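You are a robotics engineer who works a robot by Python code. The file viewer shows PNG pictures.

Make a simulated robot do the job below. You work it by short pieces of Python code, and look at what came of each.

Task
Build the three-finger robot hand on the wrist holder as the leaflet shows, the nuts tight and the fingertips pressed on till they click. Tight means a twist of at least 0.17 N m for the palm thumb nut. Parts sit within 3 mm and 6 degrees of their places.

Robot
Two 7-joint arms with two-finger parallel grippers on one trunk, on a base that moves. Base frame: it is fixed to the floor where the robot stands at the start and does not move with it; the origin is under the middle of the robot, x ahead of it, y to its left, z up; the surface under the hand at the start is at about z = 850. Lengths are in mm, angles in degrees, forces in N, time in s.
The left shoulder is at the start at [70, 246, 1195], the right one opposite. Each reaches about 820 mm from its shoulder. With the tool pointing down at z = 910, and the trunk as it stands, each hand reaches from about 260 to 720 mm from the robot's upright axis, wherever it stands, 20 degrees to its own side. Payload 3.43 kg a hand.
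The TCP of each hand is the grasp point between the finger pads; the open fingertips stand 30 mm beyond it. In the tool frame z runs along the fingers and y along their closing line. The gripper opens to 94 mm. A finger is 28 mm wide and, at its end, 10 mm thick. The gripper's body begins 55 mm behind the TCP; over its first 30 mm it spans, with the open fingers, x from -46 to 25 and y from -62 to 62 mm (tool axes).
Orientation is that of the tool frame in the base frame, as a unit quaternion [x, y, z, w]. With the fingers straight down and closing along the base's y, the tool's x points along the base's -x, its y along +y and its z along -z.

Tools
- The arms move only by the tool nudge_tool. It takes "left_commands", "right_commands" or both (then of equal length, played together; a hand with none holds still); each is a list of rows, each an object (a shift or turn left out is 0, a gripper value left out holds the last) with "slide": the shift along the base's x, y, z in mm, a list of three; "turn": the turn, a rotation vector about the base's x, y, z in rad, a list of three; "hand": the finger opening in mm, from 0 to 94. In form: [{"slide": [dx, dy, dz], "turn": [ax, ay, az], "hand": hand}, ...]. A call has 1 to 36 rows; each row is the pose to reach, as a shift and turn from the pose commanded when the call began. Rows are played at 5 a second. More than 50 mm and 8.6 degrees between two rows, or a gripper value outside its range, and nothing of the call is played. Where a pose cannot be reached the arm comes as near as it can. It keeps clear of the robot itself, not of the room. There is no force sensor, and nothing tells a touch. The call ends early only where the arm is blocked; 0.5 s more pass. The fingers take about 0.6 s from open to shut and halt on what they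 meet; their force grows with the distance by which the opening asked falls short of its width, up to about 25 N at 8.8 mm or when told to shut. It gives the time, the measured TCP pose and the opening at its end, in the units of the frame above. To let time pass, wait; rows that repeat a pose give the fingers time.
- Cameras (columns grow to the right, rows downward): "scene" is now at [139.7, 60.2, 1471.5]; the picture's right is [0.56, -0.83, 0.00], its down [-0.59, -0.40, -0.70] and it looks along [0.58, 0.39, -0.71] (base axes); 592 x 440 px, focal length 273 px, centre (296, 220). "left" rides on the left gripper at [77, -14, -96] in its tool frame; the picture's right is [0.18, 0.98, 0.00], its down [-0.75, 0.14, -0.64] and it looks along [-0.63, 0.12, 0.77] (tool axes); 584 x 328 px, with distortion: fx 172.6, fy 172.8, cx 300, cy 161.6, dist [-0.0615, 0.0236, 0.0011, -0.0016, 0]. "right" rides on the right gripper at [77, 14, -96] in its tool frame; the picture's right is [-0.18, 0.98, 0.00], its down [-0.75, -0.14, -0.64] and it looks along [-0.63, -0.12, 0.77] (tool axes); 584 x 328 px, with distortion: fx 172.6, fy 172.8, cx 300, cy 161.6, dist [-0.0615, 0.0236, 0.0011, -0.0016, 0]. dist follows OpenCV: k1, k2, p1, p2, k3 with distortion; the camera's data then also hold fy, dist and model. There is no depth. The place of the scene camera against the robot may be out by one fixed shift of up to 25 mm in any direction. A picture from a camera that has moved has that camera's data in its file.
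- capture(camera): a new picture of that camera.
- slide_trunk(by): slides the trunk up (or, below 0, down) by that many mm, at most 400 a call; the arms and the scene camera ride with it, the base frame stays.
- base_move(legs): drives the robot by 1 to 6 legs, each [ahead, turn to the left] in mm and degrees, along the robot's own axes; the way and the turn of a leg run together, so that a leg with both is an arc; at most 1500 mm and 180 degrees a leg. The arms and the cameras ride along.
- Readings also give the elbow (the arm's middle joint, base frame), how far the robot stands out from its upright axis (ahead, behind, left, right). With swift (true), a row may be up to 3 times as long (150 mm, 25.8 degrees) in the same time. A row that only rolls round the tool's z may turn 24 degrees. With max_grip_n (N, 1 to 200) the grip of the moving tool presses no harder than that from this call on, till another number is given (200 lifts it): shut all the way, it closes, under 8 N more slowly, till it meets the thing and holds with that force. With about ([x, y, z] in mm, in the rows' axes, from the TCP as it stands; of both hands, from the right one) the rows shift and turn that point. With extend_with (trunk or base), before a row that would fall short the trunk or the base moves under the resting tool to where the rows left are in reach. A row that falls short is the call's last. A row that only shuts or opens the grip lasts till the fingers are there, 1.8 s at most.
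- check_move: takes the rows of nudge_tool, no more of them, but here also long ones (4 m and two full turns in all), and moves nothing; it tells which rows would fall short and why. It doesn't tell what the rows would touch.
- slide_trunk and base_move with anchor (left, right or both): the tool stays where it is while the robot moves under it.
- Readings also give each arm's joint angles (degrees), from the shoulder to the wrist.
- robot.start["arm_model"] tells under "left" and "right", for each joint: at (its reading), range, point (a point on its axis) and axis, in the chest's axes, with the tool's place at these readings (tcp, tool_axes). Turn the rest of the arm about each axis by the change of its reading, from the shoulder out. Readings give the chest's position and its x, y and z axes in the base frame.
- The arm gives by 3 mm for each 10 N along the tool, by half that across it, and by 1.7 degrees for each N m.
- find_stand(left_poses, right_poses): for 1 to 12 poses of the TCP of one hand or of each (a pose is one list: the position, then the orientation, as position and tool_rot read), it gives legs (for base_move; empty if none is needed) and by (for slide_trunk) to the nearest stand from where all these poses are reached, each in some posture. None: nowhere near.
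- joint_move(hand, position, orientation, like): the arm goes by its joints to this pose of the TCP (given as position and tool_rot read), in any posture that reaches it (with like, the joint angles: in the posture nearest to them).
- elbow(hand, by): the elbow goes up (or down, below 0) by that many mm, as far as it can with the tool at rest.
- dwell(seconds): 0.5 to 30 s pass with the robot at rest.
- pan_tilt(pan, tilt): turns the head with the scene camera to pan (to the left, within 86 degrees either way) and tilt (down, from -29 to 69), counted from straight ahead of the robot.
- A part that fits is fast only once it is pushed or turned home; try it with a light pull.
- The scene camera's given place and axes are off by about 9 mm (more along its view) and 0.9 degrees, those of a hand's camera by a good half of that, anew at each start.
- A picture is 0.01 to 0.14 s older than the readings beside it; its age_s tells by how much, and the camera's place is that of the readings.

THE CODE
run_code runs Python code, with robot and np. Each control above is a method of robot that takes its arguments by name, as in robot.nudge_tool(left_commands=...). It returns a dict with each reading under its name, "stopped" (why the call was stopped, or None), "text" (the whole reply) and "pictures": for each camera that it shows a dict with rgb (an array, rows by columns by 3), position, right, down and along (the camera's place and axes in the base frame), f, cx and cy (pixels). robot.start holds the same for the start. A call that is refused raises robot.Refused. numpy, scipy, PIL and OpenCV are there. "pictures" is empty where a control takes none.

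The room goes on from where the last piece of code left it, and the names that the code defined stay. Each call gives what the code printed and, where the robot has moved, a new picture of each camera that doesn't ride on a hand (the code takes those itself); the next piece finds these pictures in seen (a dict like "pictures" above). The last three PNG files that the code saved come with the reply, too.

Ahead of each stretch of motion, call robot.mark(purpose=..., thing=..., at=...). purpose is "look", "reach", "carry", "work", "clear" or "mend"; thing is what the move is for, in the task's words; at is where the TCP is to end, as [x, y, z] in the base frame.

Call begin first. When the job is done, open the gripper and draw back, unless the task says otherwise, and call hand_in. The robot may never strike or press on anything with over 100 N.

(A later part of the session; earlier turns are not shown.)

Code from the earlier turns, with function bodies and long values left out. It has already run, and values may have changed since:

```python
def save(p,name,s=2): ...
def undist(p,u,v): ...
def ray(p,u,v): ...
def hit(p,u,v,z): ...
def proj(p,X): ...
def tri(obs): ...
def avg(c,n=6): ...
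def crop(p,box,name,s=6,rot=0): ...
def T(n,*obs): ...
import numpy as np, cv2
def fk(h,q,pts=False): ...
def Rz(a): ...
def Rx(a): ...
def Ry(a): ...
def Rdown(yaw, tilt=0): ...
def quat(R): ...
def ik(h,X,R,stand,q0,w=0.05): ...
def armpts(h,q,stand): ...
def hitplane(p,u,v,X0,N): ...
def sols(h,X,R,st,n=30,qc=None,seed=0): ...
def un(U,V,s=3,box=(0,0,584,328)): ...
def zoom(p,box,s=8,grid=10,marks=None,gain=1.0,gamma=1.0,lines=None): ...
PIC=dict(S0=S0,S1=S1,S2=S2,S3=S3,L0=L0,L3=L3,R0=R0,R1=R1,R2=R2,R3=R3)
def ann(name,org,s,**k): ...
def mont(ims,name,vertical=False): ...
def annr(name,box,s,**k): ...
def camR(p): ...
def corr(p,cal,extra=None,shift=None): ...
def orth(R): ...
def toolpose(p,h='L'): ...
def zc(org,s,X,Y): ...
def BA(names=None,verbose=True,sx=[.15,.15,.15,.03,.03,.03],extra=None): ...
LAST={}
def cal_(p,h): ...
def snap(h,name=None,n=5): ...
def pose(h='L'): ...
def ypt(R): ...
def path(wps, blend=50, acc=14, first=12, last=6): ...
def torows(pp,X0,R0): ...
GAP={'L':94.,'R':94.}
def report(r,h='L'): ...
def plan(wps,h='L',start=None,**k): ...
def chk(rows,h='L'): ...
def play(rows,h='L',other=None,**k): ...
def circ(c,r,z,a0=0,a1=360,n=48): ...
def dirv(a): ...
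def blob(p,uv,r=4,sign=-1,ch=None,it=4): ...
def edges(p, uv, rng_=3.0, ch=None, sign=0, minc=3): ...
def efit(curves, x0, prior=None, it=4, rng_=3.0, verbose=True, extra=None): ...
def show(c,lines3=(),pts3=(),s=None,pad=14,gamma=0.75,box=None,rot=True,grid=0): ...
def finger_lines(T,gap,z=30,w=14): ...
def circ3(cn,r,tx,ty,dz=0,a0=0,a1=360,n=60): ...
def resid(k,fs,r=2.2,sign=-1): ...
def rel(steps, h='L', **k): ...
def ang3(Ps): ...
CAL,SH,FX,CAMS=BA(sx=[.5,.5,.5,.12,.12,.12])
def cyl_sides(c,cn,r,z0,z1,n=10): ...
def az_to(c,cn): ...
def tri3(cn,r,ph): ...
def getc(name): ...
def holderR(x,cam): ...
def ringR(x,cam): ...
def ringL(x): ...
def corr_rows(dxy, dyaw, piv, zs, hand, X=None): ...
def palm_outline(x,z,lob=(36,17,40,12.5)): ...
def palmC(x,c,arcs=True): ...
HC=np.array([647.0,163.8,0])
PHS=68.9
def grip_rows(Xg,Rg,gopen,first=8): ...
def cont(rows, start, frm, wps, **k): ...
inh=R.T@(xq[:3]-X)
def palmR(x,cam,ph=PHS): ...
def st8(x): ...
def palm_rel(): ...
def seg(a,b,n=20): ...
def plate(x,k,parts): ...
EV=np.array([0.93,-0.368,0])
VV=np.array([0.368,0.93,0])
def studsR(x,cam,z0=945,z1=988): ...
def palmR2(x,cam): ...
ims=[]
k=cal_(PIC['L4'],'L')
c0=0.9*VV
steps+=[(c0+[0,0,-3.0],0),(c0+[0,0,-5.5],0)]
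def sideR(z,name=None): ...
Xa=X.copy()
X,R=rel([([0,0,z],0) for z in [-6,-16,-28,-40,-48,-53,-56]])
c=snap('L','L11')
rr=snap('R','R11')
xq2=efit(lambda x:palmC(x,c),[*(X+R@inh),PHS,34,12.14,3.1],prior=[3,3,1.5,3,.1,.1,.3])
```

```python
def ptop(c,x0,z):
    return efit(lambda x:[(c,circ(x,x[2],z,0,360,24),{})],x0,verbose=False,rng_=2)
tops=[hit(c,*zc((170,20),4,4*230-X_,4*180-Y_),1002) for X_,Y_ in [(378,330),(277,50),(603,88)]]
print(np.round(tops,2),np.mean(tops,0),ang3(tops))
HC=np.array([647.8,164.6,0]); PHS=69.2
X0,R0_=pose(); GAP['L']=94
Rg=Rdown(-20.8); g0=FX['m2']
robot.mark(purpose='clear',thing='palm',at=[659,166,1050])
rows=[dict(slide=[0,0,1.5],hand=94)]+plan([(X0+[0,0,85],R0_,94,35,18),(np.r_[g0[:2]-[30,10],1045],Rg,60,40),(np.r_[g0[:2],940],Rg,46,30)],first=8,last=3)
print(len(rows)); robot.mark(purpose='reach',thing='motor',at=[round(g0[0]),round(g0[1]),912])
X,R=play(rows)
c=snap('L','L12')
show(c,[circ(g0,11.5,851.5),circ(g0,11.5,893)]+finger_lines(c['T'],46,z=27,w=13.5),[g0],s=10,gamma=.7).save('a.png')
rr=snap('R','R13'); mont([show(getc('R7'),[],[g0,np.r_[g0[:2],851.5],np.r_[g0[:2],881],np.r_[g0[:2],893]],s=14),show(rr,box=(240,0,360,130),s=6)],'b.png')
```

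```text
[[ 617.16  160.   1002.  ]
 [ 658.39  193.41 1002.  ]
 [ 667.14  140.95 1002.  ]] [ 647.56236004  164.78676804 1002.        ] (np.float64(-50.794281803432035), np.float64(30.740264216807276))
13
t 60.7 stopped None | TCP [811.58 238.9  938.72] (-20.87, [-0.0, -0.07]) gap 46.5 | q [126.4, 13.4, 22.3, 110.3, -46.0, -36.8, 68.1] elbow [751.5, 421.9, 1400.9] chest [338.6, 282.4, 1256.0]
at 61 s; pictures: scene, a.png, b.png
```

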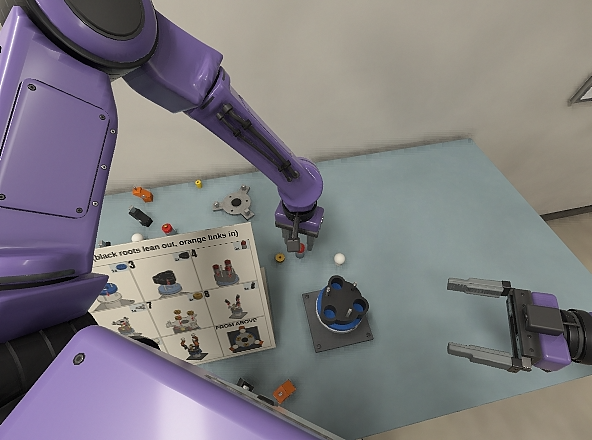

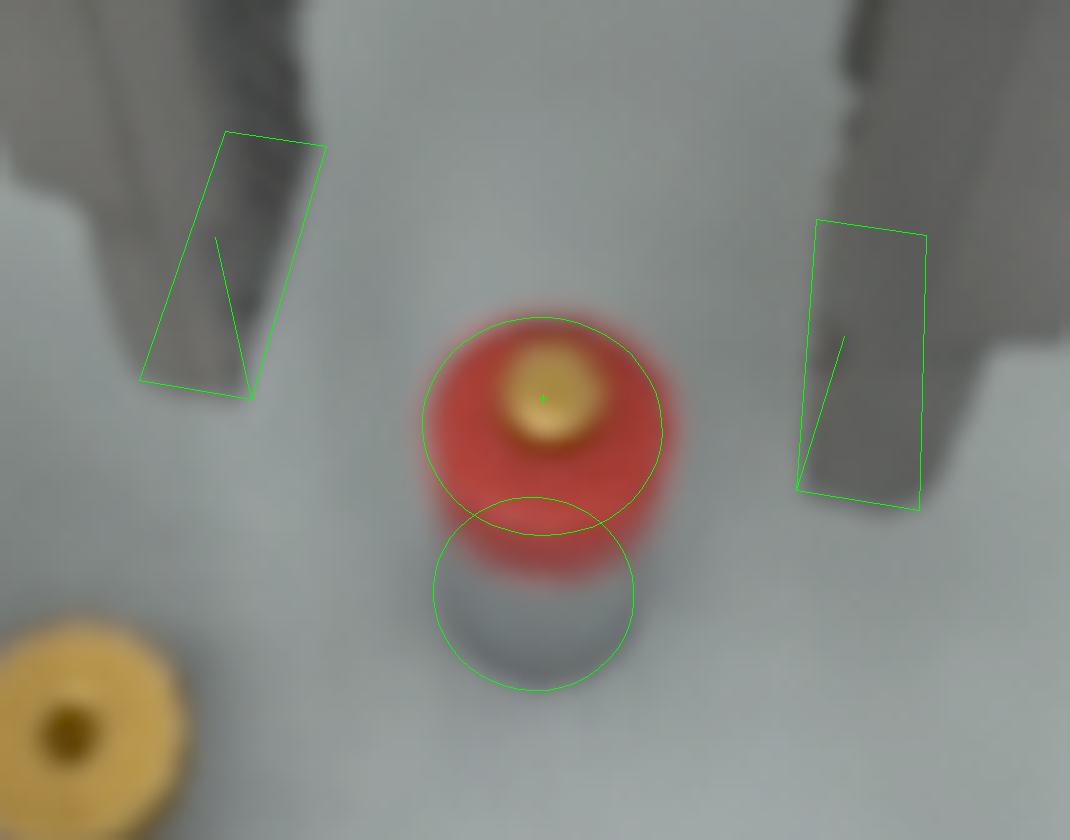

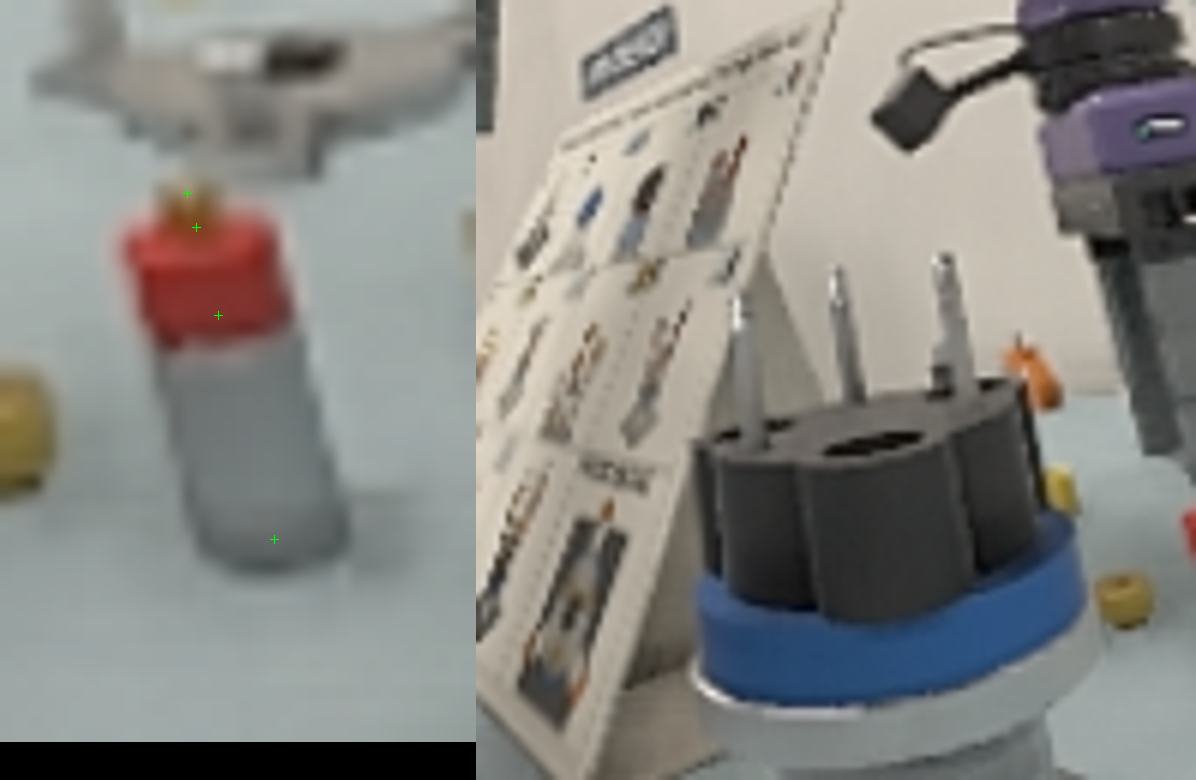

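```python
RED=[1,-0.6,-0.4]
def motorC(x,c):
    # x: cx,cy,zbottom,rcap
    a=az_to(c,x)
    return [(c,circ(x,x[3],x[2]+42,a+120,a+240,16),dict(ch=RED)),(c,circ(x,x[3],x[2]+30,a-65,a+65,16),dict(ch=RED)),(c,circ(x,4.2,x[2]+48,0,360,16),dict(ch=[0,1,0]))]+[(c,l,dict(ch=RED)) for l in cyl_sides(c,x,x[3],x[2]+31,x[2]+41,5)]
c=CAMS['L12']; X,R=c['T']
xm=efit(lambda x:motorC(x,c),[*g0[:2],851.3,12.3],prior=[3,3,.7,1])
a=show(c,[l for _,l,_ in motorC(xm,c)],s=10)
Xg=np.r_[xm[:2],xm[2]+60.8]
rows,st0=grip_rows(Xg,Rg,46)
def hole(a): return HC+34*dirv(a)
tg=np.r_[hole(249.2)[:2],965.2+60.8+7]
rows=cont(rows,st0,(Xg,Rg,0),[(Xg+[0,0,60],Rg,0,30),(np.r_[tg[:2]+[90,45],1085],Rg,0,40),(np.r_[tg[:2],1090],Rg,0,30,25),(tg,Rg,0,18)],first=6,last=3)
print(len(rows)); robot.mark(purpose='carry',thing='motor',at=tg.round().tolist())
X,R=play(rows)
c=snap('L','L13'); rr=snap('R','R14')
xm2=efit(lambda x:motorC(x,c),[*X[:2],X[2]-60.8,xm[3]],prior=[3,3,.7,.2]); print(R.T@(xm2[:3]-X))
def holesC(x,c,arcs):
    return [(c,circ(np.r_[x[:2],0]+34*dirv(x[3]+60+120*k),12.2,x[2],a0,a1,20),{}) for k,a0,a1 in arcs]
mont([a,show(c,[l for _,l,_ in motorC(xm2,c)+holesC([*HC[:2],965.2,PHS],c,[(0,0,360),(1,0,360),(2,0,360)])]+[circ(xm2,11.5,xm2[2])],s=7,gamma=.55)],'a.png')
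show(rr,box=(240,0,360,130),s=6).save('b.png')
```

```text
fit [810.23 238.03 851.19  11.4 ] med|r| px 0.11 n 62
18
t 65.4 stopped None | TCP [ 634.6   133.31 1031.96] (-20.77, [0.11, -0.03]) gap 22.8 | q [144.6, -5.9, 46.0, 119.8, -26.4, -42.3, 89.1] elbow [647.4, 351.9, 1479.3] chest [338.6, 282.3, 1256.2]
fit [635.05 133.47 971.32  10.89] med|r| px 0.22 n 59
[-0.24473158  0.29891579 60.64606467]
at 65 s; pictures: scene, a.png, b.png
```

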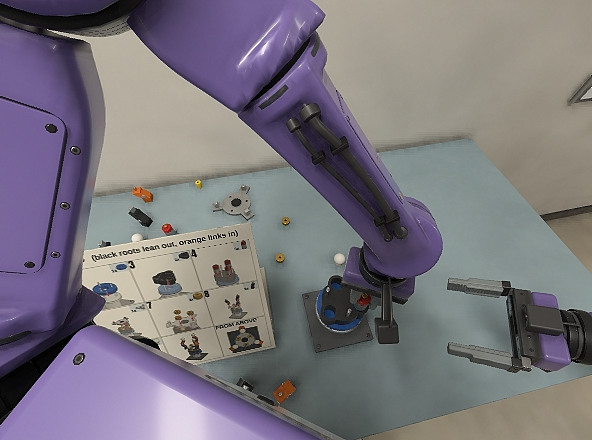

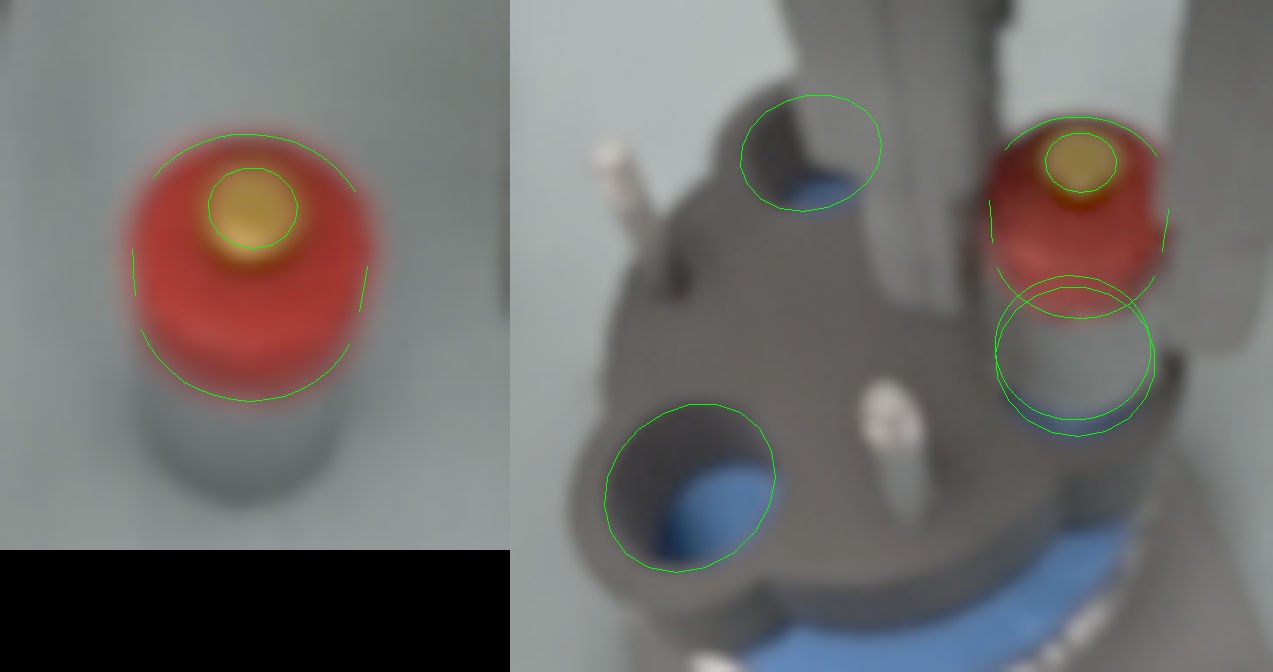

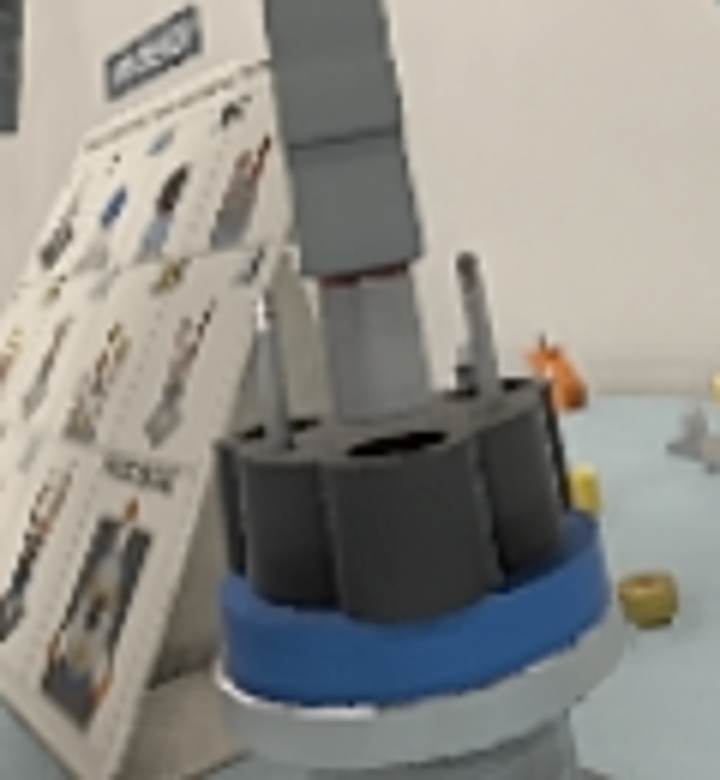

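```python
def vis(c,Pn,gap,extra=()):
    # True where a point is not hidden by the fingers or the gripper body (left hand)
    X,R=c['T']; Pt=(Pn-X)@R; o=R.T@(c['position']-X); ok=np.ones(len(Pn),bool)
    boxes=[((-16,gap/2-1.5,8),(16,gap/2+12,31)),((-16,-gap/2-12,8),(16,-gap/2+1.5,31)),((-17,gap/2-1.5,-56),(17,gap/2+20,9)),((-17,-gap/2-20,-56),(17,-gap/2+1.5,9)),((-46,-62,-90),(26,62,-54))]+list(extra)
    d=Pt-o
    for lo,hi in boxes:
        t1=(np.array(lo)-o)/d; t2=(np.array(hi)-o)/d; tn=np.minimum(t1,t2).max(1); tf=np.maximum(t1,t2).min(1)
        ok&=~((tn<tf)&(tn<0.999)&(tf>0))
    return ok
def runs(ok,minlen=4):
    out=[];i=0
    while i<len(ok):
        if ok[i]:
            j=i
            while j<len(ok) and ok[j]: j+=1
            if j-i>=minlen: out.append(slice(i,j))
            i=j
        else: i+=1
    return out
def masked(fn,x0,c,gap,extra=()):
    sl=[runs(vis(c,Pn,gap,extra)) for _,Pn,_ in fn(np.array(x0,float))]
    return lambda x:[(k,Pn[s_],o) for (k,Pn,o),ss in zip(fn(x),sl) for s_ in ss]
def palmTop(x,c,empty=(0,1,2)):
    out=[]
    for k in range(3):
        a=x[3]+60+120*k; lc=np.r_[x[:2],0]+34*dirv(a)
        if k in empty: out.append((c,circ(lc,12.22,x[2],0,360,40),{}))
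    return out
c=CAMS['L13']; X,R=c['T']
x0=[*HC[:2],965.2,PHS]
fn=masked(lambda x:palmTop(x,c),x0,c,23,[((-12,-12,15),(12,12,61))])
xh=efit(fn,x0,prior=[2,2,.5,.3],rng_=2)
a=show(c,[l for _,l,_ in fn(xh)],s=7,gamma=.55)
print('pocket - tool axis',(np.r_[xh[:2],0]+34*dirv(xh[3]+180))[:2]-(X+R@[0,0.3,61])[:2])
k=CAMS['R14']
def lobeR(x,k,az):
    lc=HC+34*dirv(az)+x[0]*EV
    return [(k,l,{}) for l in cyl_sides(k,lc,17,940,960,10)]
def cylR(x,k,cn,z0,z1): return [(k,l,{}) for l in cyl_sides(k,cn+x[0]*EV,x[1],z0,z1,12)]
st_=efit(lambda x:studsR(x,k,970,990),[-1,2.85],prior=[3,.3],rng_=1.5)
mr=efit(lambda x:cylR(x,k,hole(249.2),976,996),[-2,11.5],prior=[3,.5],rng_=2)
mont([a,show(k,[l for _,l,_ in studsR(st_,k,970,990)+cylR(mr,k,hole(249.2),976,996)]+[circ(hole(249.2)+st_[0]*EV,12.2,964.6)],s=12)],'a.png')
```

```text
fit [648.03 164.21 964.96  68.41] med|r| px 0.16 n 53
pocket - tool axis [ 0.69162764 -0.95686755]
fit [-0.7   3.13] med|r| px 0.16 n 85
fit [-1.36 11.84] med|r| px 0.10 n 26
at 65 s; pictures: a.png
```

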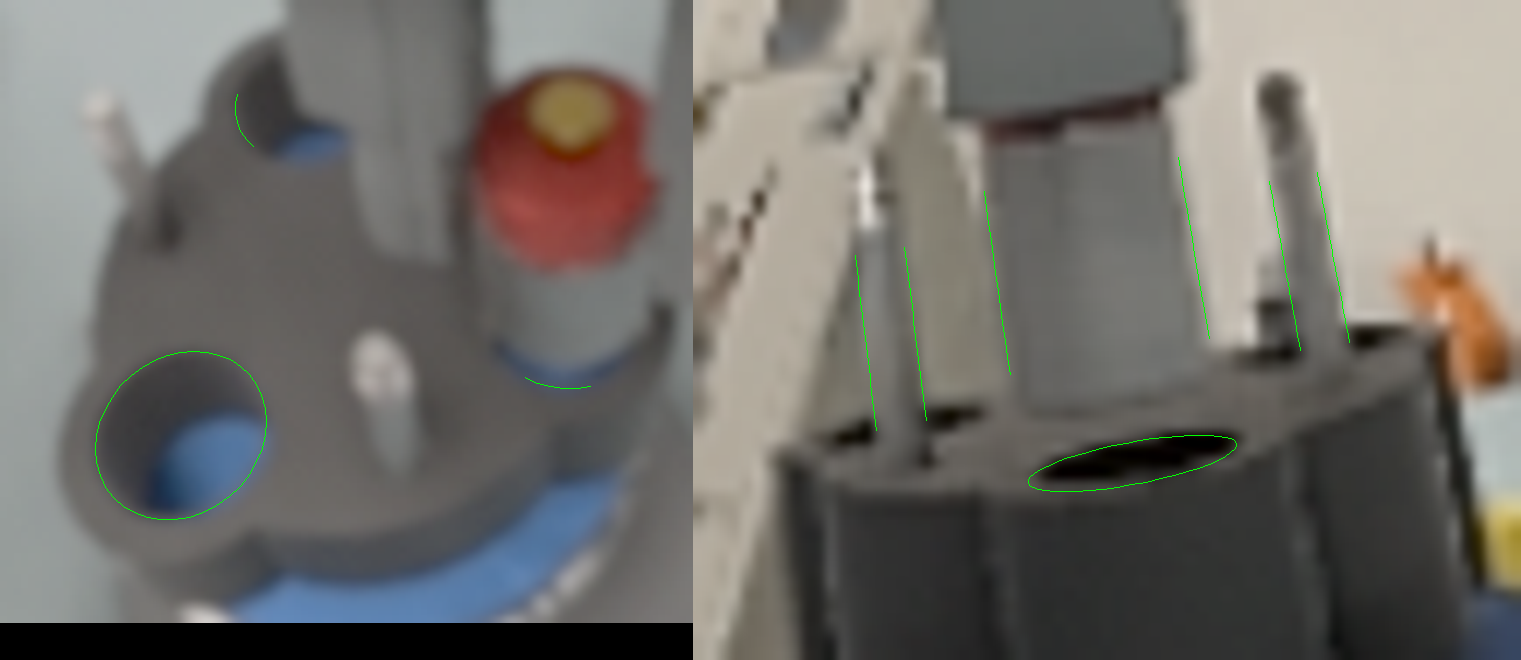

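```python
def ramp(a,b,first=5,vmax=13,last=2.5,acc=5):
    L=abs(b-a); s=np.linspace(0,L,200); v=np.minimum(np.minimum(np.sqrt(first**2+2*acc*s),np.sqrt(last**2+2*acc*(L-s))),vmax)
    t=np.r_[0,np.cumsum(np.diff(s)/((v[1:]+v[:-1])/2))]; N=int(np.ceil(t[-1]))
    return (a+np.sign(b-a)*np.interp(np.arange(1,N+1)*t[-1]/N,t,s)).tolist()
def start_in(dxy,gap,probe=4.5,dyaw=0,piv=None):
    Xa,_=pose()
    zs=[-min(1.5,gap/3)]+ramp(-min(1.5,gap/3),-(gap+probe),first=3,vmax=4,last=2.5)
    X,R=rel(corr_rows(dxy,dyaw,Xa if piv is None else piv,zs,GAP['L'],Xa))
    lag=gap+probe-(Xa[2]-X[2]); print('lag %.2f'%lag); return X,R,lag
def spiral(lag,pre=1.6,r0=0.6,dr=0.12,n=12,probe=4.5,a0=0):
    # from a blocked probe: ease to a light load, circle outward, push again
    Xa,_=pose(); up=lag-pre
    steps=[([0,0,up+0.8],GAP['L'])]+[((r0+dr*i)*dirv(a0+60*i)+[0,0,up-0.02*i],GAP['L']) for i in range(n)]+[([0,0,up-0.5],GAP['L']),([0,0,lag-probe],GAP['L'])]
    X,R=rel(steps); lag2=probe-(Xa[2]-X[2]); print('lag %.2f'%lag2); return X,R,lag2
X,R,lag=start_in(1.1*EV-0.5*VV,6.3)
if lag<2:
    X,R=rel([([0,0,z],0) for z in ramp(0,-(30-4.5+1.2))])
c=snap('L'); rr=snap('R')
mont([show(c,box=(200,20,400,180),s=4,gamma=0.5),show(rr,box=(240,0,360,130),s=6)],'a.png')
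```

```text
t 66.5 stopped None | TCP [ 635.48  133.17 1021.51] (-20.76, [0.17, 0.06]) gap 22.8 | q [143.5, -7.2, 45.1, 119.3, -27.3, -40.6, 88.9] elbow [652.0, 343.5, 1473.1] chest [338.6, 282.2, 1256.1]
lag 0.35
t 67.6 stopped None | TCP [634.31 133.38 996.41] (-20.85, [-0.04, 0.13]) gap 22.8 | q [140.9, -10.9, 42.8, 118.4, -29.5, -36.0, 88.5] elbow [648.1, 325.0, 1461.5] chest [338.5, 282.4, 1256.2]
at 68 s; pictures: scene, a.png
```

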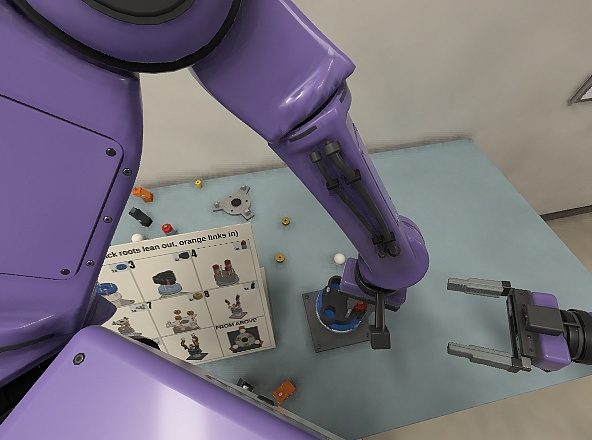

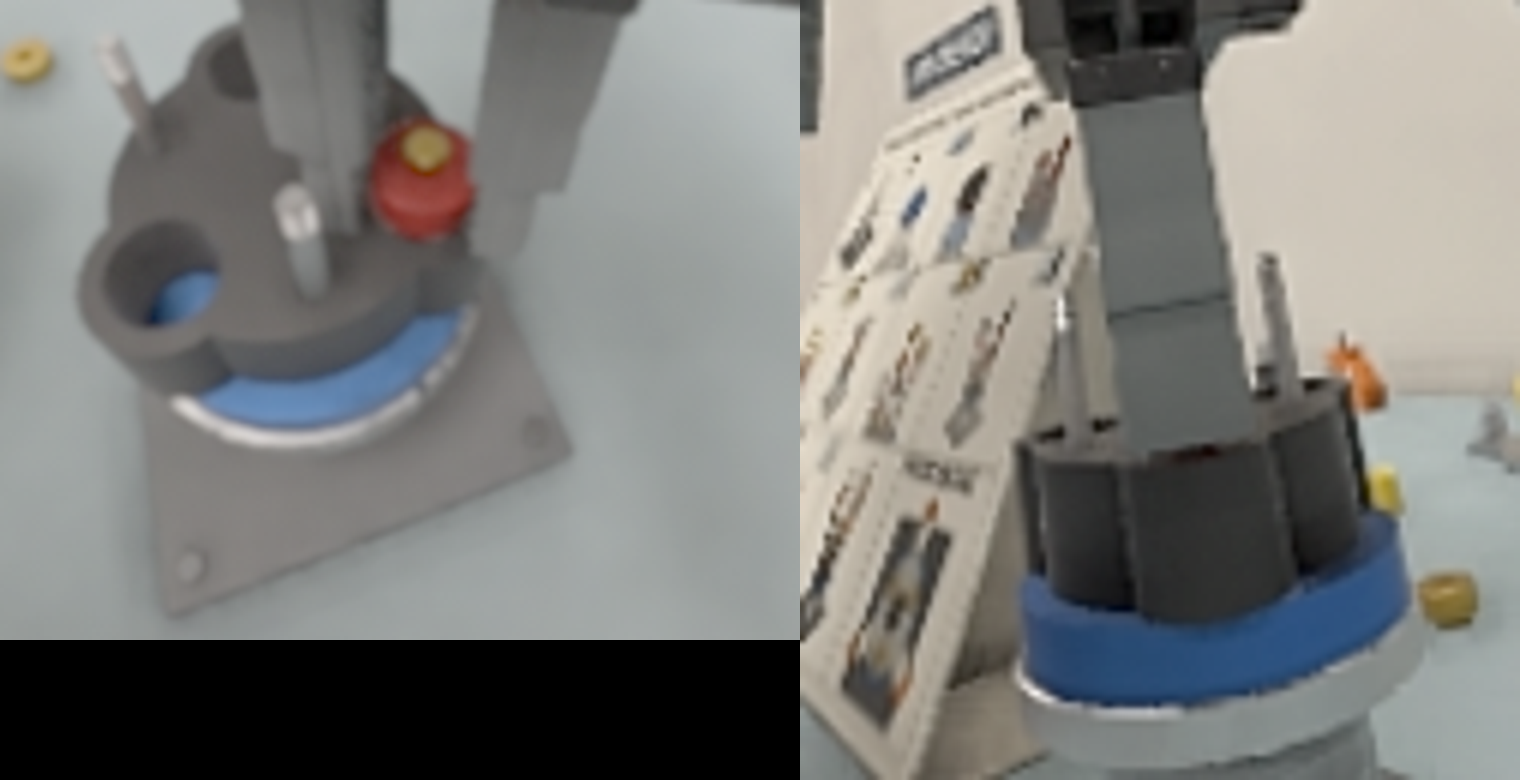

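```python
X0,R0_=pose(); GAP['L']=34
Rg=Rdown(-80.8); g0=FX['m3']
robot.mark(purpose='clear',thing='motor',at=[634,133,1055])
rows=[dict(slide=[0,0,1.5],hand=34)]+plan([(X0+[0,0,62],R0_,34,35,14),(np.array([880,215,1075]),Rdown(-40),46,45,110),(np.r_[g0[:2]-[0,25],1040],Rg,46,45),(np.r_[g0[:2],942],Rg,46,30)],first=8,last=3)
print(len(rows)); chk(rows); robot.mark(purpose='reach',thing='motor',at=[round(g0[0]),round(g0[1]),912])
X,R=play(rows)
c=snap('L','L14')
xm=efit(lambda x:motorC(x,c),[*g0[:2],851.3,11.4],prior=[3,3,.7,.3])
show(c,[l for _,l,_ in motorC(xm,c)],s=10).save('a.png')
zoom(c,(0,0,584,220),3,grid=20,gamma=0.7,marks=proj(c,[FX[f] for f in ['y2','y3','sc','nut2','nut3','y1']])).save('b.png')
```

```text
22
22 rows: every row is in reach
t 73.1 stopped None | TCP [890.08 585.39 940.31] (-80.59, [-0.06, -0.42]) gap 46.1 | q [151.9, 48.6, -25.2, 107.3, -38.8, -36.8, -51.7] elbow [700.4, 632.1, 1403.5] chest [338.5, 282.7, 1255.5]
fit [888.99 587.66 851.34  11.29] med|r| px 0.13 n 62
at 73 s; pictures: scene, a.png, b.png
```

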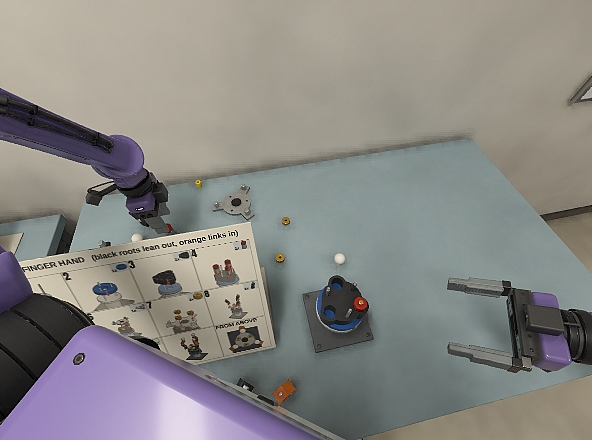

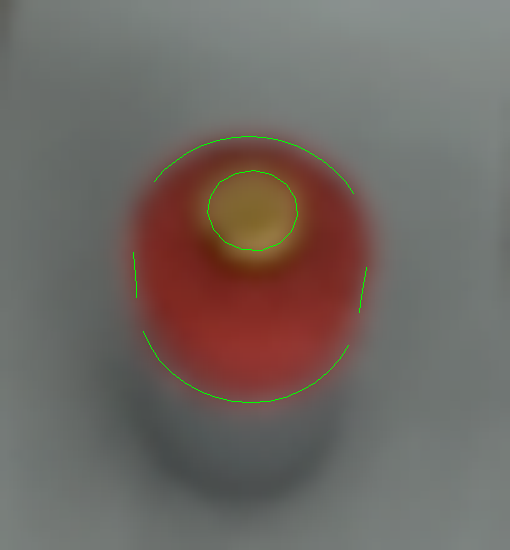

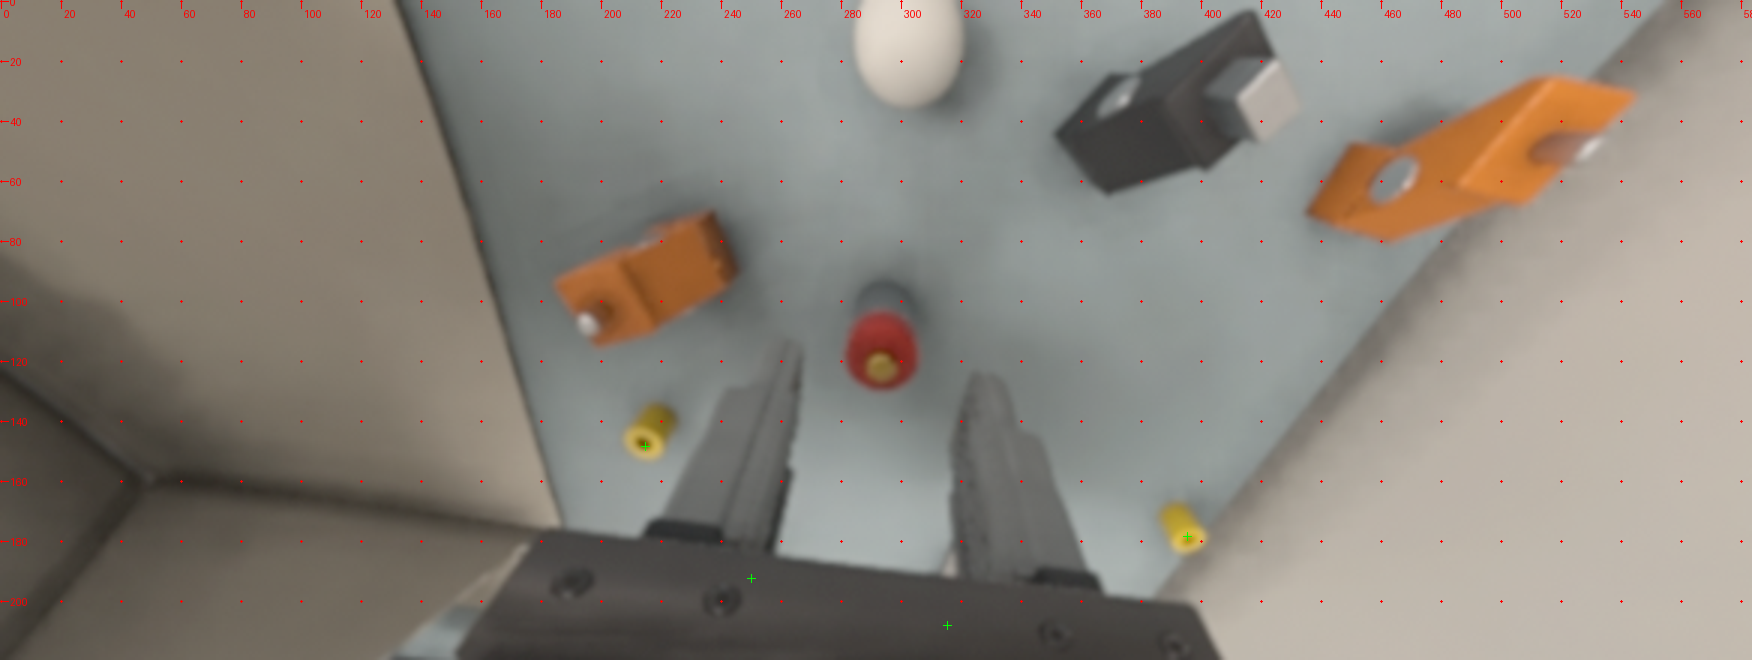

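```python
Xg=np.r_[xm[:2],xm[2]+60.8]
rows,st0=grip_rows(Xg,Rg,46)
tg=np.r_[hole(9.2)[:2],965.2+60.8+7]
rows=cont(rows,st0,(Xg,Rg,0),[(Xg+[0,0,125],Rg,0,35,45),(np.array([880,200,1085]),Rg,0,45,120),(np.r_[tg[:2],1075],Rg,0,35,25),(tg,Rg,0,18)],first=6,last=3)
print(len(rows)); robot.mark(purpose='carry',thing='motor',at=tg.round().tolist())
X,R=play(rows)
c=snap('L','L15'); k=snap('R','R15')
xm2=efit(lambda x:motorC(x,c),[*X[:2],X[2]-60.8,11.3],prior=[3,3,.7,.2]); print(R.T@(xm2[:3]-X))
x0=[*HC[:2],965.2,PHS]
fn=masked(lambda x:palmTop(x,c,(0,2)),x0,c,23,[((-12,-12,15),(12,12,61))])
xh=efit(fn,x0,prior=[2,2,.5,.3],rng_=2)
print('pocket - tool axis',(np.r_[xh[:2],0]+34*dirv(xh[3]-60))[:2]-(X+R@[0,0.3,61])[:2])
a=show(c,[l for _,l,_ in fn(xh)+motorC(xm2,c)],s=7,gamma=.55,pad=30)
st_=efit(lambda x:studsR(x,k,980,990),[-1,2.85],prior=[3,.3],rng_=1.5)
mr=efit(lambda x:cylR(x,k,hole(9.2),976,996),[-1,11.5],prior=[3,.5],rng_=2)
mont([a,show(k,[l for _,l,_ in studsR(st_,k,980,990)+cylR(mr,k,hole(9.2),976,996)]+[circ(hole(9.2)+st_[0]*EV,12.2,964.6)],s=10)],'a.png')
```

```text
27
t 79.6 stopped None | TCP [ 680.35  169.88 1033.09] (-80.7, [-0.06, 0.14]) gap 23.0 | q [154.0, -10.9, 33.4, 122.9, -2.5, -35.0, -2.1] elbow [604.9, 348.9, 1497.8] chest [338.7, 282.6, 1255.8]
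fit [680.64 169.09 972.29  11.06] med|r| px 0.15 n 59
[-0.98535867  0.19793103 60.80129812]
fit [648.06 164.23 964.73  69.16] med|r| px 0.18 n 51
pocket - tool axis [ 1.0453405  -0.43806307]
fit [-0.68  3.26] med|r| px 0.21 n 77
fit [-0.88 11.68] med|r| px 0.10 n 26
at 80 s; pictures: scene, a.png
```

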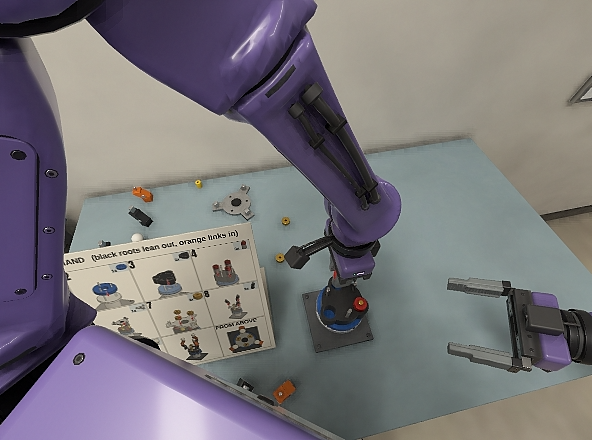

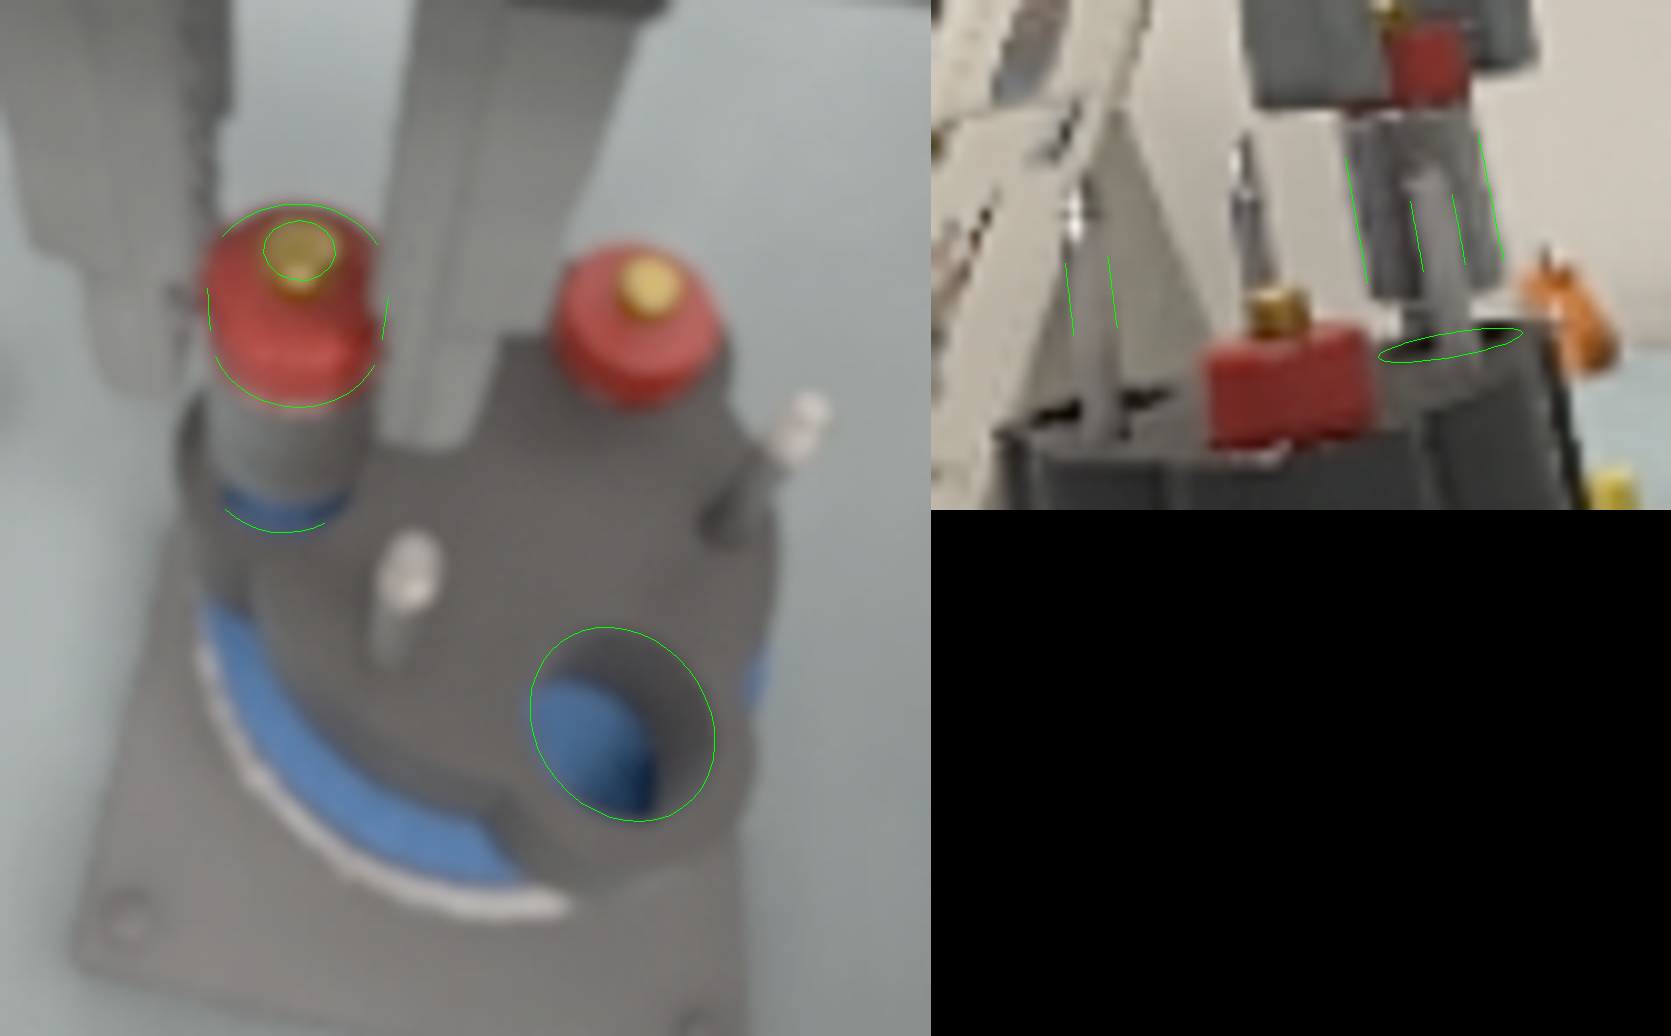

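```python
X,R,lag=start_in([1.0,0.45],7.5)
if lag<2:
    X,R=rel([([0,0,z],0) for z in ramp(0,-(30-4.5+1.2))])
c=snap('L'); rr=snap('R')
mont([show(c,box=(200,20,400,180),s=4,gamma=0.5),show(rr,box=(240,0,360,130),s=6)],'a.png')
m1=FX['m1']
for yw in (39.2,-20,-140):
    print(yw,robot.find_stand(left_poses=[[*m1[:2],912]+quat(Rdown(yw))])['text'].replace('\n',' '),'|',robot.find_stand(left_poses=[[*m1[:2],912]+quat(Rdown(yw)),[*hole(129.2)[:2],996]+quat(Rdown(39.2)),[*hole(129.2)[:2],1070]+quat(Rdown(39.2))])['text'].replace('\n',' '))
```

```text
t 80.8 stopped None | TCP [ 682.56  169.91 1021.94] (-80.81, [-0.03, 0.19]) gap 23.0 | q [152.2, -12.1, 32.7, 122.4, -3.3, -33.0, -2.6] elbow [613.0, 343.6, 1489.2] chest [338.6, 282.4, 1255.8]
lag 0.85
t 82.1 stopped None | TCP [680.51 169.76 996.07] (-80.7, [0.04, 0.19]) gap 23.0 | q [148.4, -14.9, 31.3, 121.6, -4.7, -28.5, -3.4] elbow [616.4, 321.8, 1478.0] chest [338.5, 282.4, 1255.8]
39.2 legs: [[0.0, -15.0]] by: 0.0 | legs: [[0.0, 63.4], [-167.7, 0.0], [0.0, -63.4]] by: 0.0
-20 legs: [[0.0, -15.0]] by: 0.0 | legs: [[0.0, 63.4], [-167.7, 0.0], [0.0, -63.4]] by: 0.0
-140 legs: [[0.0, -15.0]] by: 0.0 | legs: [[0.0, 63.4], [-167.7, 0.0], [0.0, -63.4]] by: 0.0
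at 82 s; pictures: scene, a.png
```

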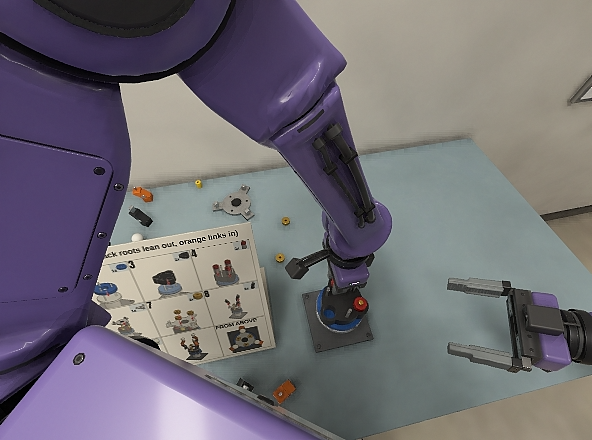

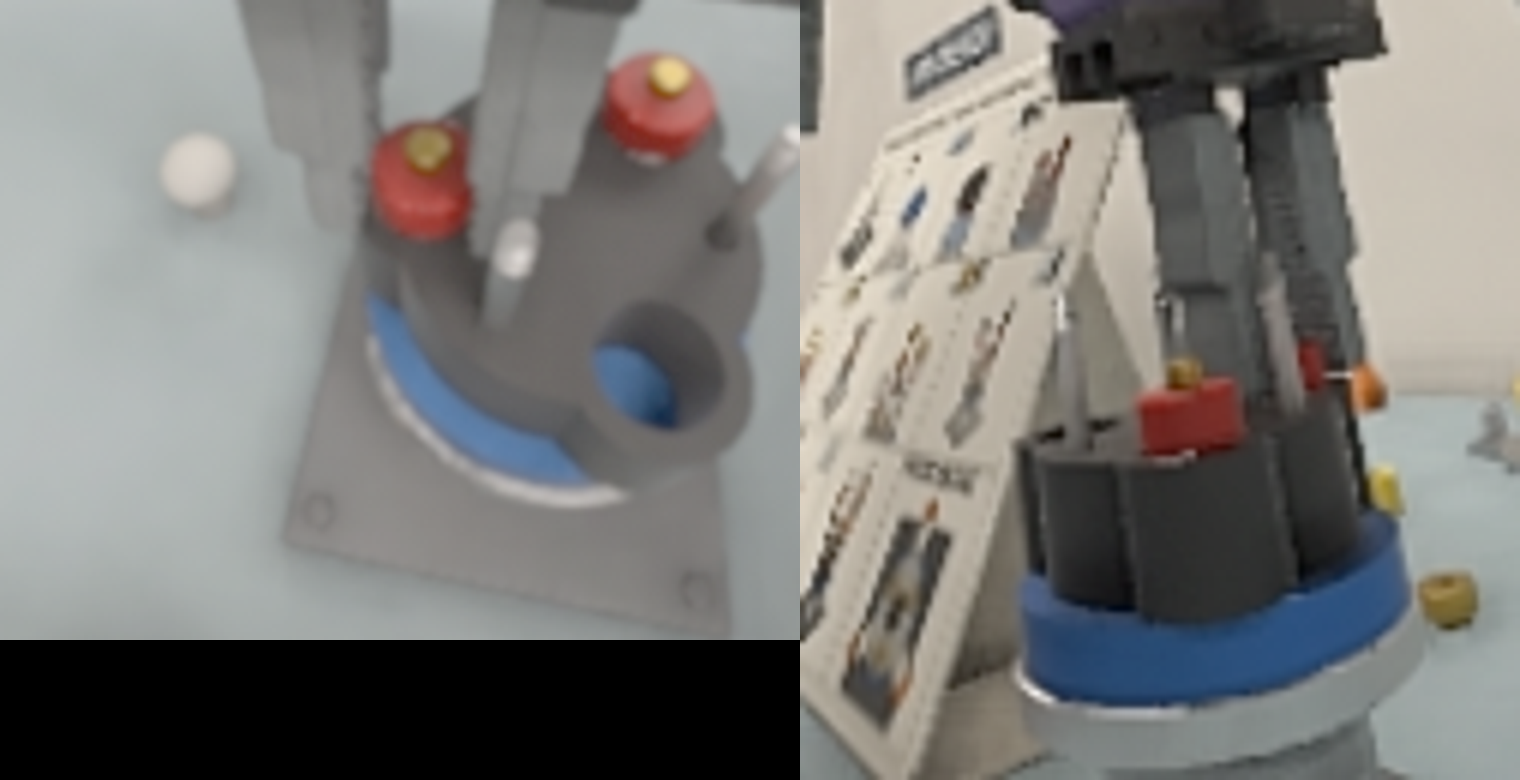

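```python
X0,R0_=pose(); GAP['L']=34
robot.mark(purpose='clear',thing='motor',at=[620,200,1075])
rows=[dict(slide=[0,0,1.5],hand=34)]+plan([(X0+[0,0,66],R0_,34,35,14),(np.array([610,205,1075]),Rdown(-45),46,35)],first=8,last=8)
X,R=play(rows)
robot.mark(purpose='reach',thing='motor',at=[445,598,912])
r=robot.base_move(legs=[[0,45],[-105,0]],anchor='both'); print(r['text']); report(r)
s=snap('S','S8')
zoom(s,(0,0,592,440),2,grid=0,marks=proj(s,[FX[f] for f in FX if (FX[f]-s['position'])@s['along']>100])).save('a.png')
```

```text
t 84.8 stopped None | TCP [ 611.17  205.96 1074.68] (-44.9, [0.04, -0.18]) gap 46.0 | q [167.8, -4.3, 43.7, 136.6, -0.9, -36.9, 42.1] elbow [561.0, 401.3, 1533.9] chest [338.4, 282.5, 1255.9]
time_s: 88.8
left_position: [610.5, 205.4, 1075.0]
left_tool_rot: [0.383, 0.924, 0.001, -0.001]
left_finger_gap: 46.0
left_joint angles: [159.3, -15.3, 55.5, 118.3, -2.4, -44.9, 37.1]
left_elbow: [530.2, 419.0, 1508.5]
right_position: [581.0, -14.2, 1051.5]
right_tool_rot: [-0.465, 0.662, 0.336, 0.482]
right_finger_gap: 94.2
right_joint angles: [79.4, 127.7, 64.8, 136.3, 136.7, 65.8, 50.4]
right_elbow: [227.4, -205.4, 1276.3]
trunk travel left (down, up): [-839.0, 1.0]
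robot x, y, heading: [340.1, 284.2, -2.7]
stands out: [330.0, 272.0, 313.0, 561.0]
chest position: [338.2, 282.2, 1259.2]
chest axes: [[0.9987, -0.051, 0.0001], [0.051, 0.9987, 0.0003], [-0.0001, -0.0003, 1.0]]
head pan, tilt: [22.0, 54.9]
cut short: leg 1
t 88.8 stopped None | TCP [ 610.98  204.68 1074.98] (-44.94, [0.01, 0.17]) gap 46.0 | q [159.3, -15.3, 55.5, 118.3, -2.4, -44.9, 37.1] elbow [530.2, 419.0, 1508.5] chest [338.2, 282.2, 1259.2]
time_s: 88.8
left_position: [610.5, 205.4, 1075.0]
left_tool_rot: [0.383, 0.924, 0.001, -0.001]
left_finger_gap: 46.0
left_joint angles: [159.3, -15.3, 55.5, 118.3, -2.4, -44.9, 37.1]
left_elbow: [530.2, 419.0, 1508.5]
right_position: [581.0, -14.2, 1051.5]
right_tool_rot: [-0.465, 0.662, 0.336, 0.482]
right_finger_gap: 94.2
right_joint angles: [79.4, 127.7, 64.8, 136.3, 136.7, 65.8, 50.4]
right_elbow: [227.4, -205.4, 1276.3]
trunk travel left (down, up): [-839.0, 1.0]
robot x, y, heading: [340.1, 284.2, -2.7]
stands out: [330.0, 272.0, 313.0, 561.0]
chest position: [338.2, 282.2, 1259.2]
chest axes: [[0.9987, -0.051, 0.0001], [0.051, 0.9987, 0.0003], [-0.0001, -0.0003, 1.0]]
head pan, tilt: [22.0, 54.9]
cut short: leg 1
at 89 s; pictures: scene, a.png
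```

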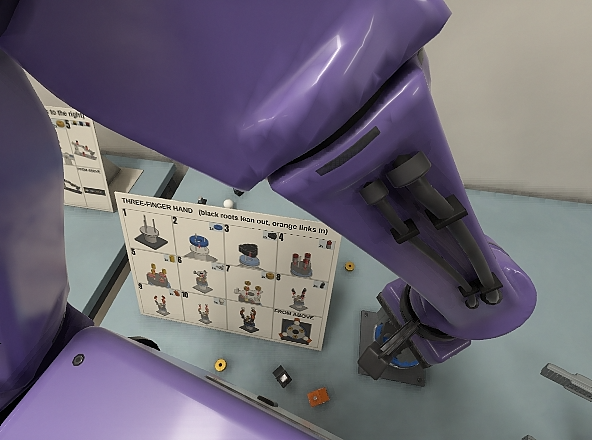

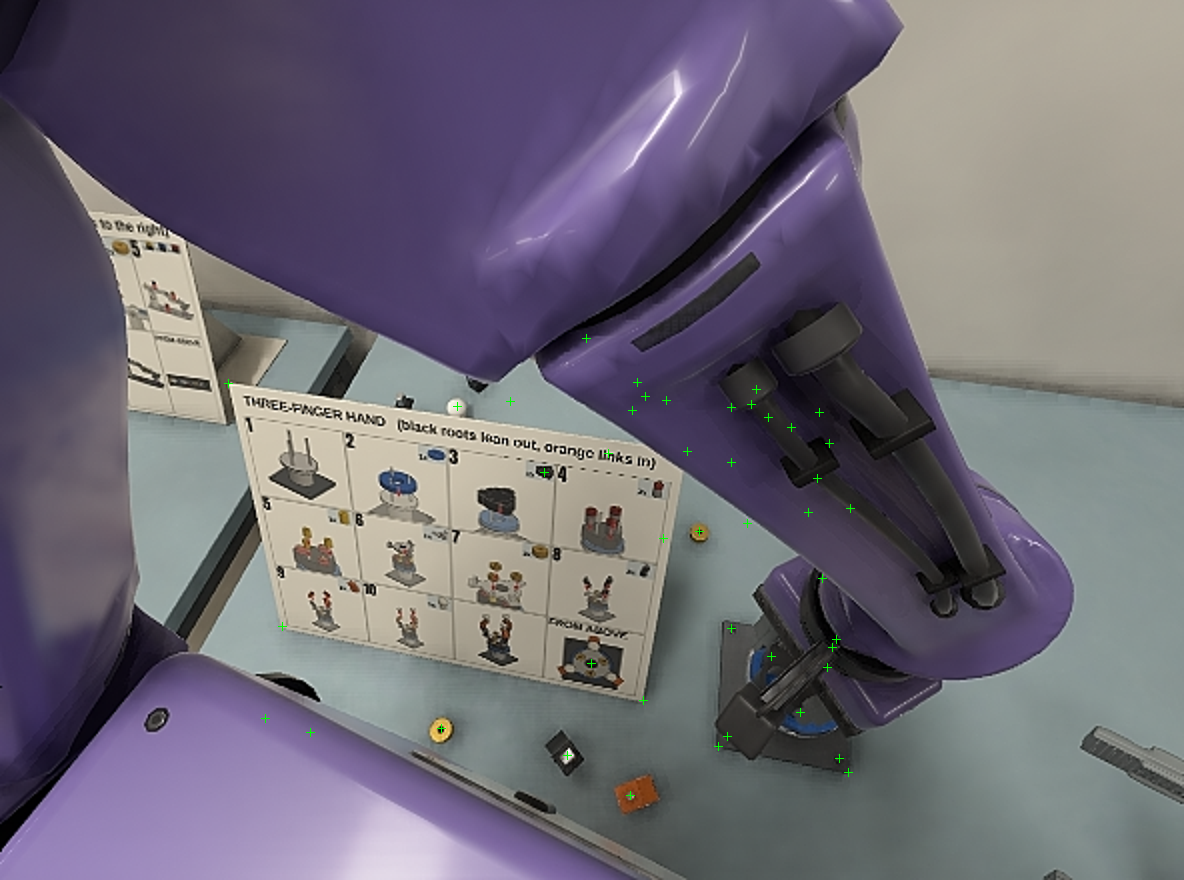

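```python
XR,RR=pose('R'); qR=np.array(LAST['r']['right_joint angles']); XL,RL=pose('L'); qL=np.array(LAST['r']['left_joint angles'])
def arc(st,L,T,n=6):
    out=[]
    for f in np.linspace(0,1,n+1)[1:]:
        t=np.radians(T*f); ch=L*f*(np.sin(t/2)/(t/2) if T else 1); a=np.radians(st[2])+t/2
        out.append((st[0]+ch*np.cos(a),st[1]+ch*np.sin(a),st[2]+T*f,st[3]))
    return out
st=(338.2,282.2,-2.9,1259)
for L_,T_ in [(-150,12),(-140,22),(-170,5)]:
    q=qR.copy(); q2=qL.copy()
    for s_ in arc(st,L_,T_): q,e=ik('right',XR,RR,s_,q); q2,e2=ik('left',XL,RL,s_,q2)
    sh=np.array(s_[:2])+(Rz(s_[2])@[70,246,0])[:2]
    print(L_,T_,np.round(s_),q.round(),round(e,1),q2.round(),round(e2,1),{k:round(np.linalg.norm(sh-v[:2])) for k,v in dict(m1=FX['m1'],tip1=FX['tip1'],nut1=FX['nut1'],b1=FX['b1'],o1=FX['o1'],h=HC).items()})
    q3,e3=ik('left',np.r_[m1[:2],940],Rdown(10),s_,q2,0.02); print('   at m1',q3.round(),round(e3,1),armpts('left',q3,s_)[3].round())
```

```text
-150 12 [ 189.  274.    9. 1259.] [ 86. 120.  66. 124. 145.  60.  57.] 0.0 [135. -21.  49.  83.  -9. -66.  28.] 0.0 {'m1': 239, 'tip1': 259, 'nut1': 276, 'b1': 339, 'o1': 368, 'h': 562}
   at m1 [141.   6.  -6. 140. -22.  -1.  15.] 0.0 [ 415.  591. 1464.]
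-140 22 [ 200.  263.   19. 1259.] [ 82. 139.  65. 128. 144.  65.  51.] 0.0 [121. -21.  65.  76. -27. -78.  40.] 0.1 {'m1': 273, 'tip1': 292, 'nut1': 308, 'b1': 363, 'o1': 388, 'h': 581}
   at m1 [139.   4.   3. 134. -40.  -9.  34.] 0.0 [ 378.  606. 1459.]
-170 5 [ 168.  283.    2. 1259.] [ 89. 103.  66. 116. 148.  57.  60.] 0.0 [137. -19.  42.  84.  -3. -63.  25.] 0.0 {'m1': 228, 'tip1': 248, 'nut1': 267, 'b1': 332, 'o1': 363, 'h': 557}
   at m1 [142.   9. -12. 142. -19.   1.  11.] 0.7 [ 426.  592. 1465.]
at 89 s; pictures: none, as the robot has not moved
```

```python
r=robot.base_move(legs=[[-142,21]],anchor='right'); report(r); print(r['robot x, y, heading'],r['right_position'],r['right_joint angles'])
X0,R0_=pose()
Rg=Rdown(10); g0=FX['m1']
wps=[(np.array([520,440,1020]),Rdown(-5),46,40,60),(np.r_[g0[:2]+[10,-15],975],Rg,46,35,25),(np.r_[g0[:2],942],Rg,46,20)]
rows=plan(wps,first=10,last=3); chk(rows)
```

```text
t 93.5 stopped None | TCP [ 483.62  291.36 1074.71] (-23.21, [-0.01, 0.22]) gap 46.0 | q [153.9, -11.9, 57.2, 118.3, -12.6, -47.0, 46.2] elbow [344.5, 481.4, 1502.4] chest [200.6, 263.0, 1259.7]
[200.9, 265.2, 18.9] [587.2, -9.4, 1053.1] [83.3, 136.9, 64.2, 127.8, 143.4, 63.5, 52.3]
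13 rows: every row is in reach
at 94 s; pictures: scene
```

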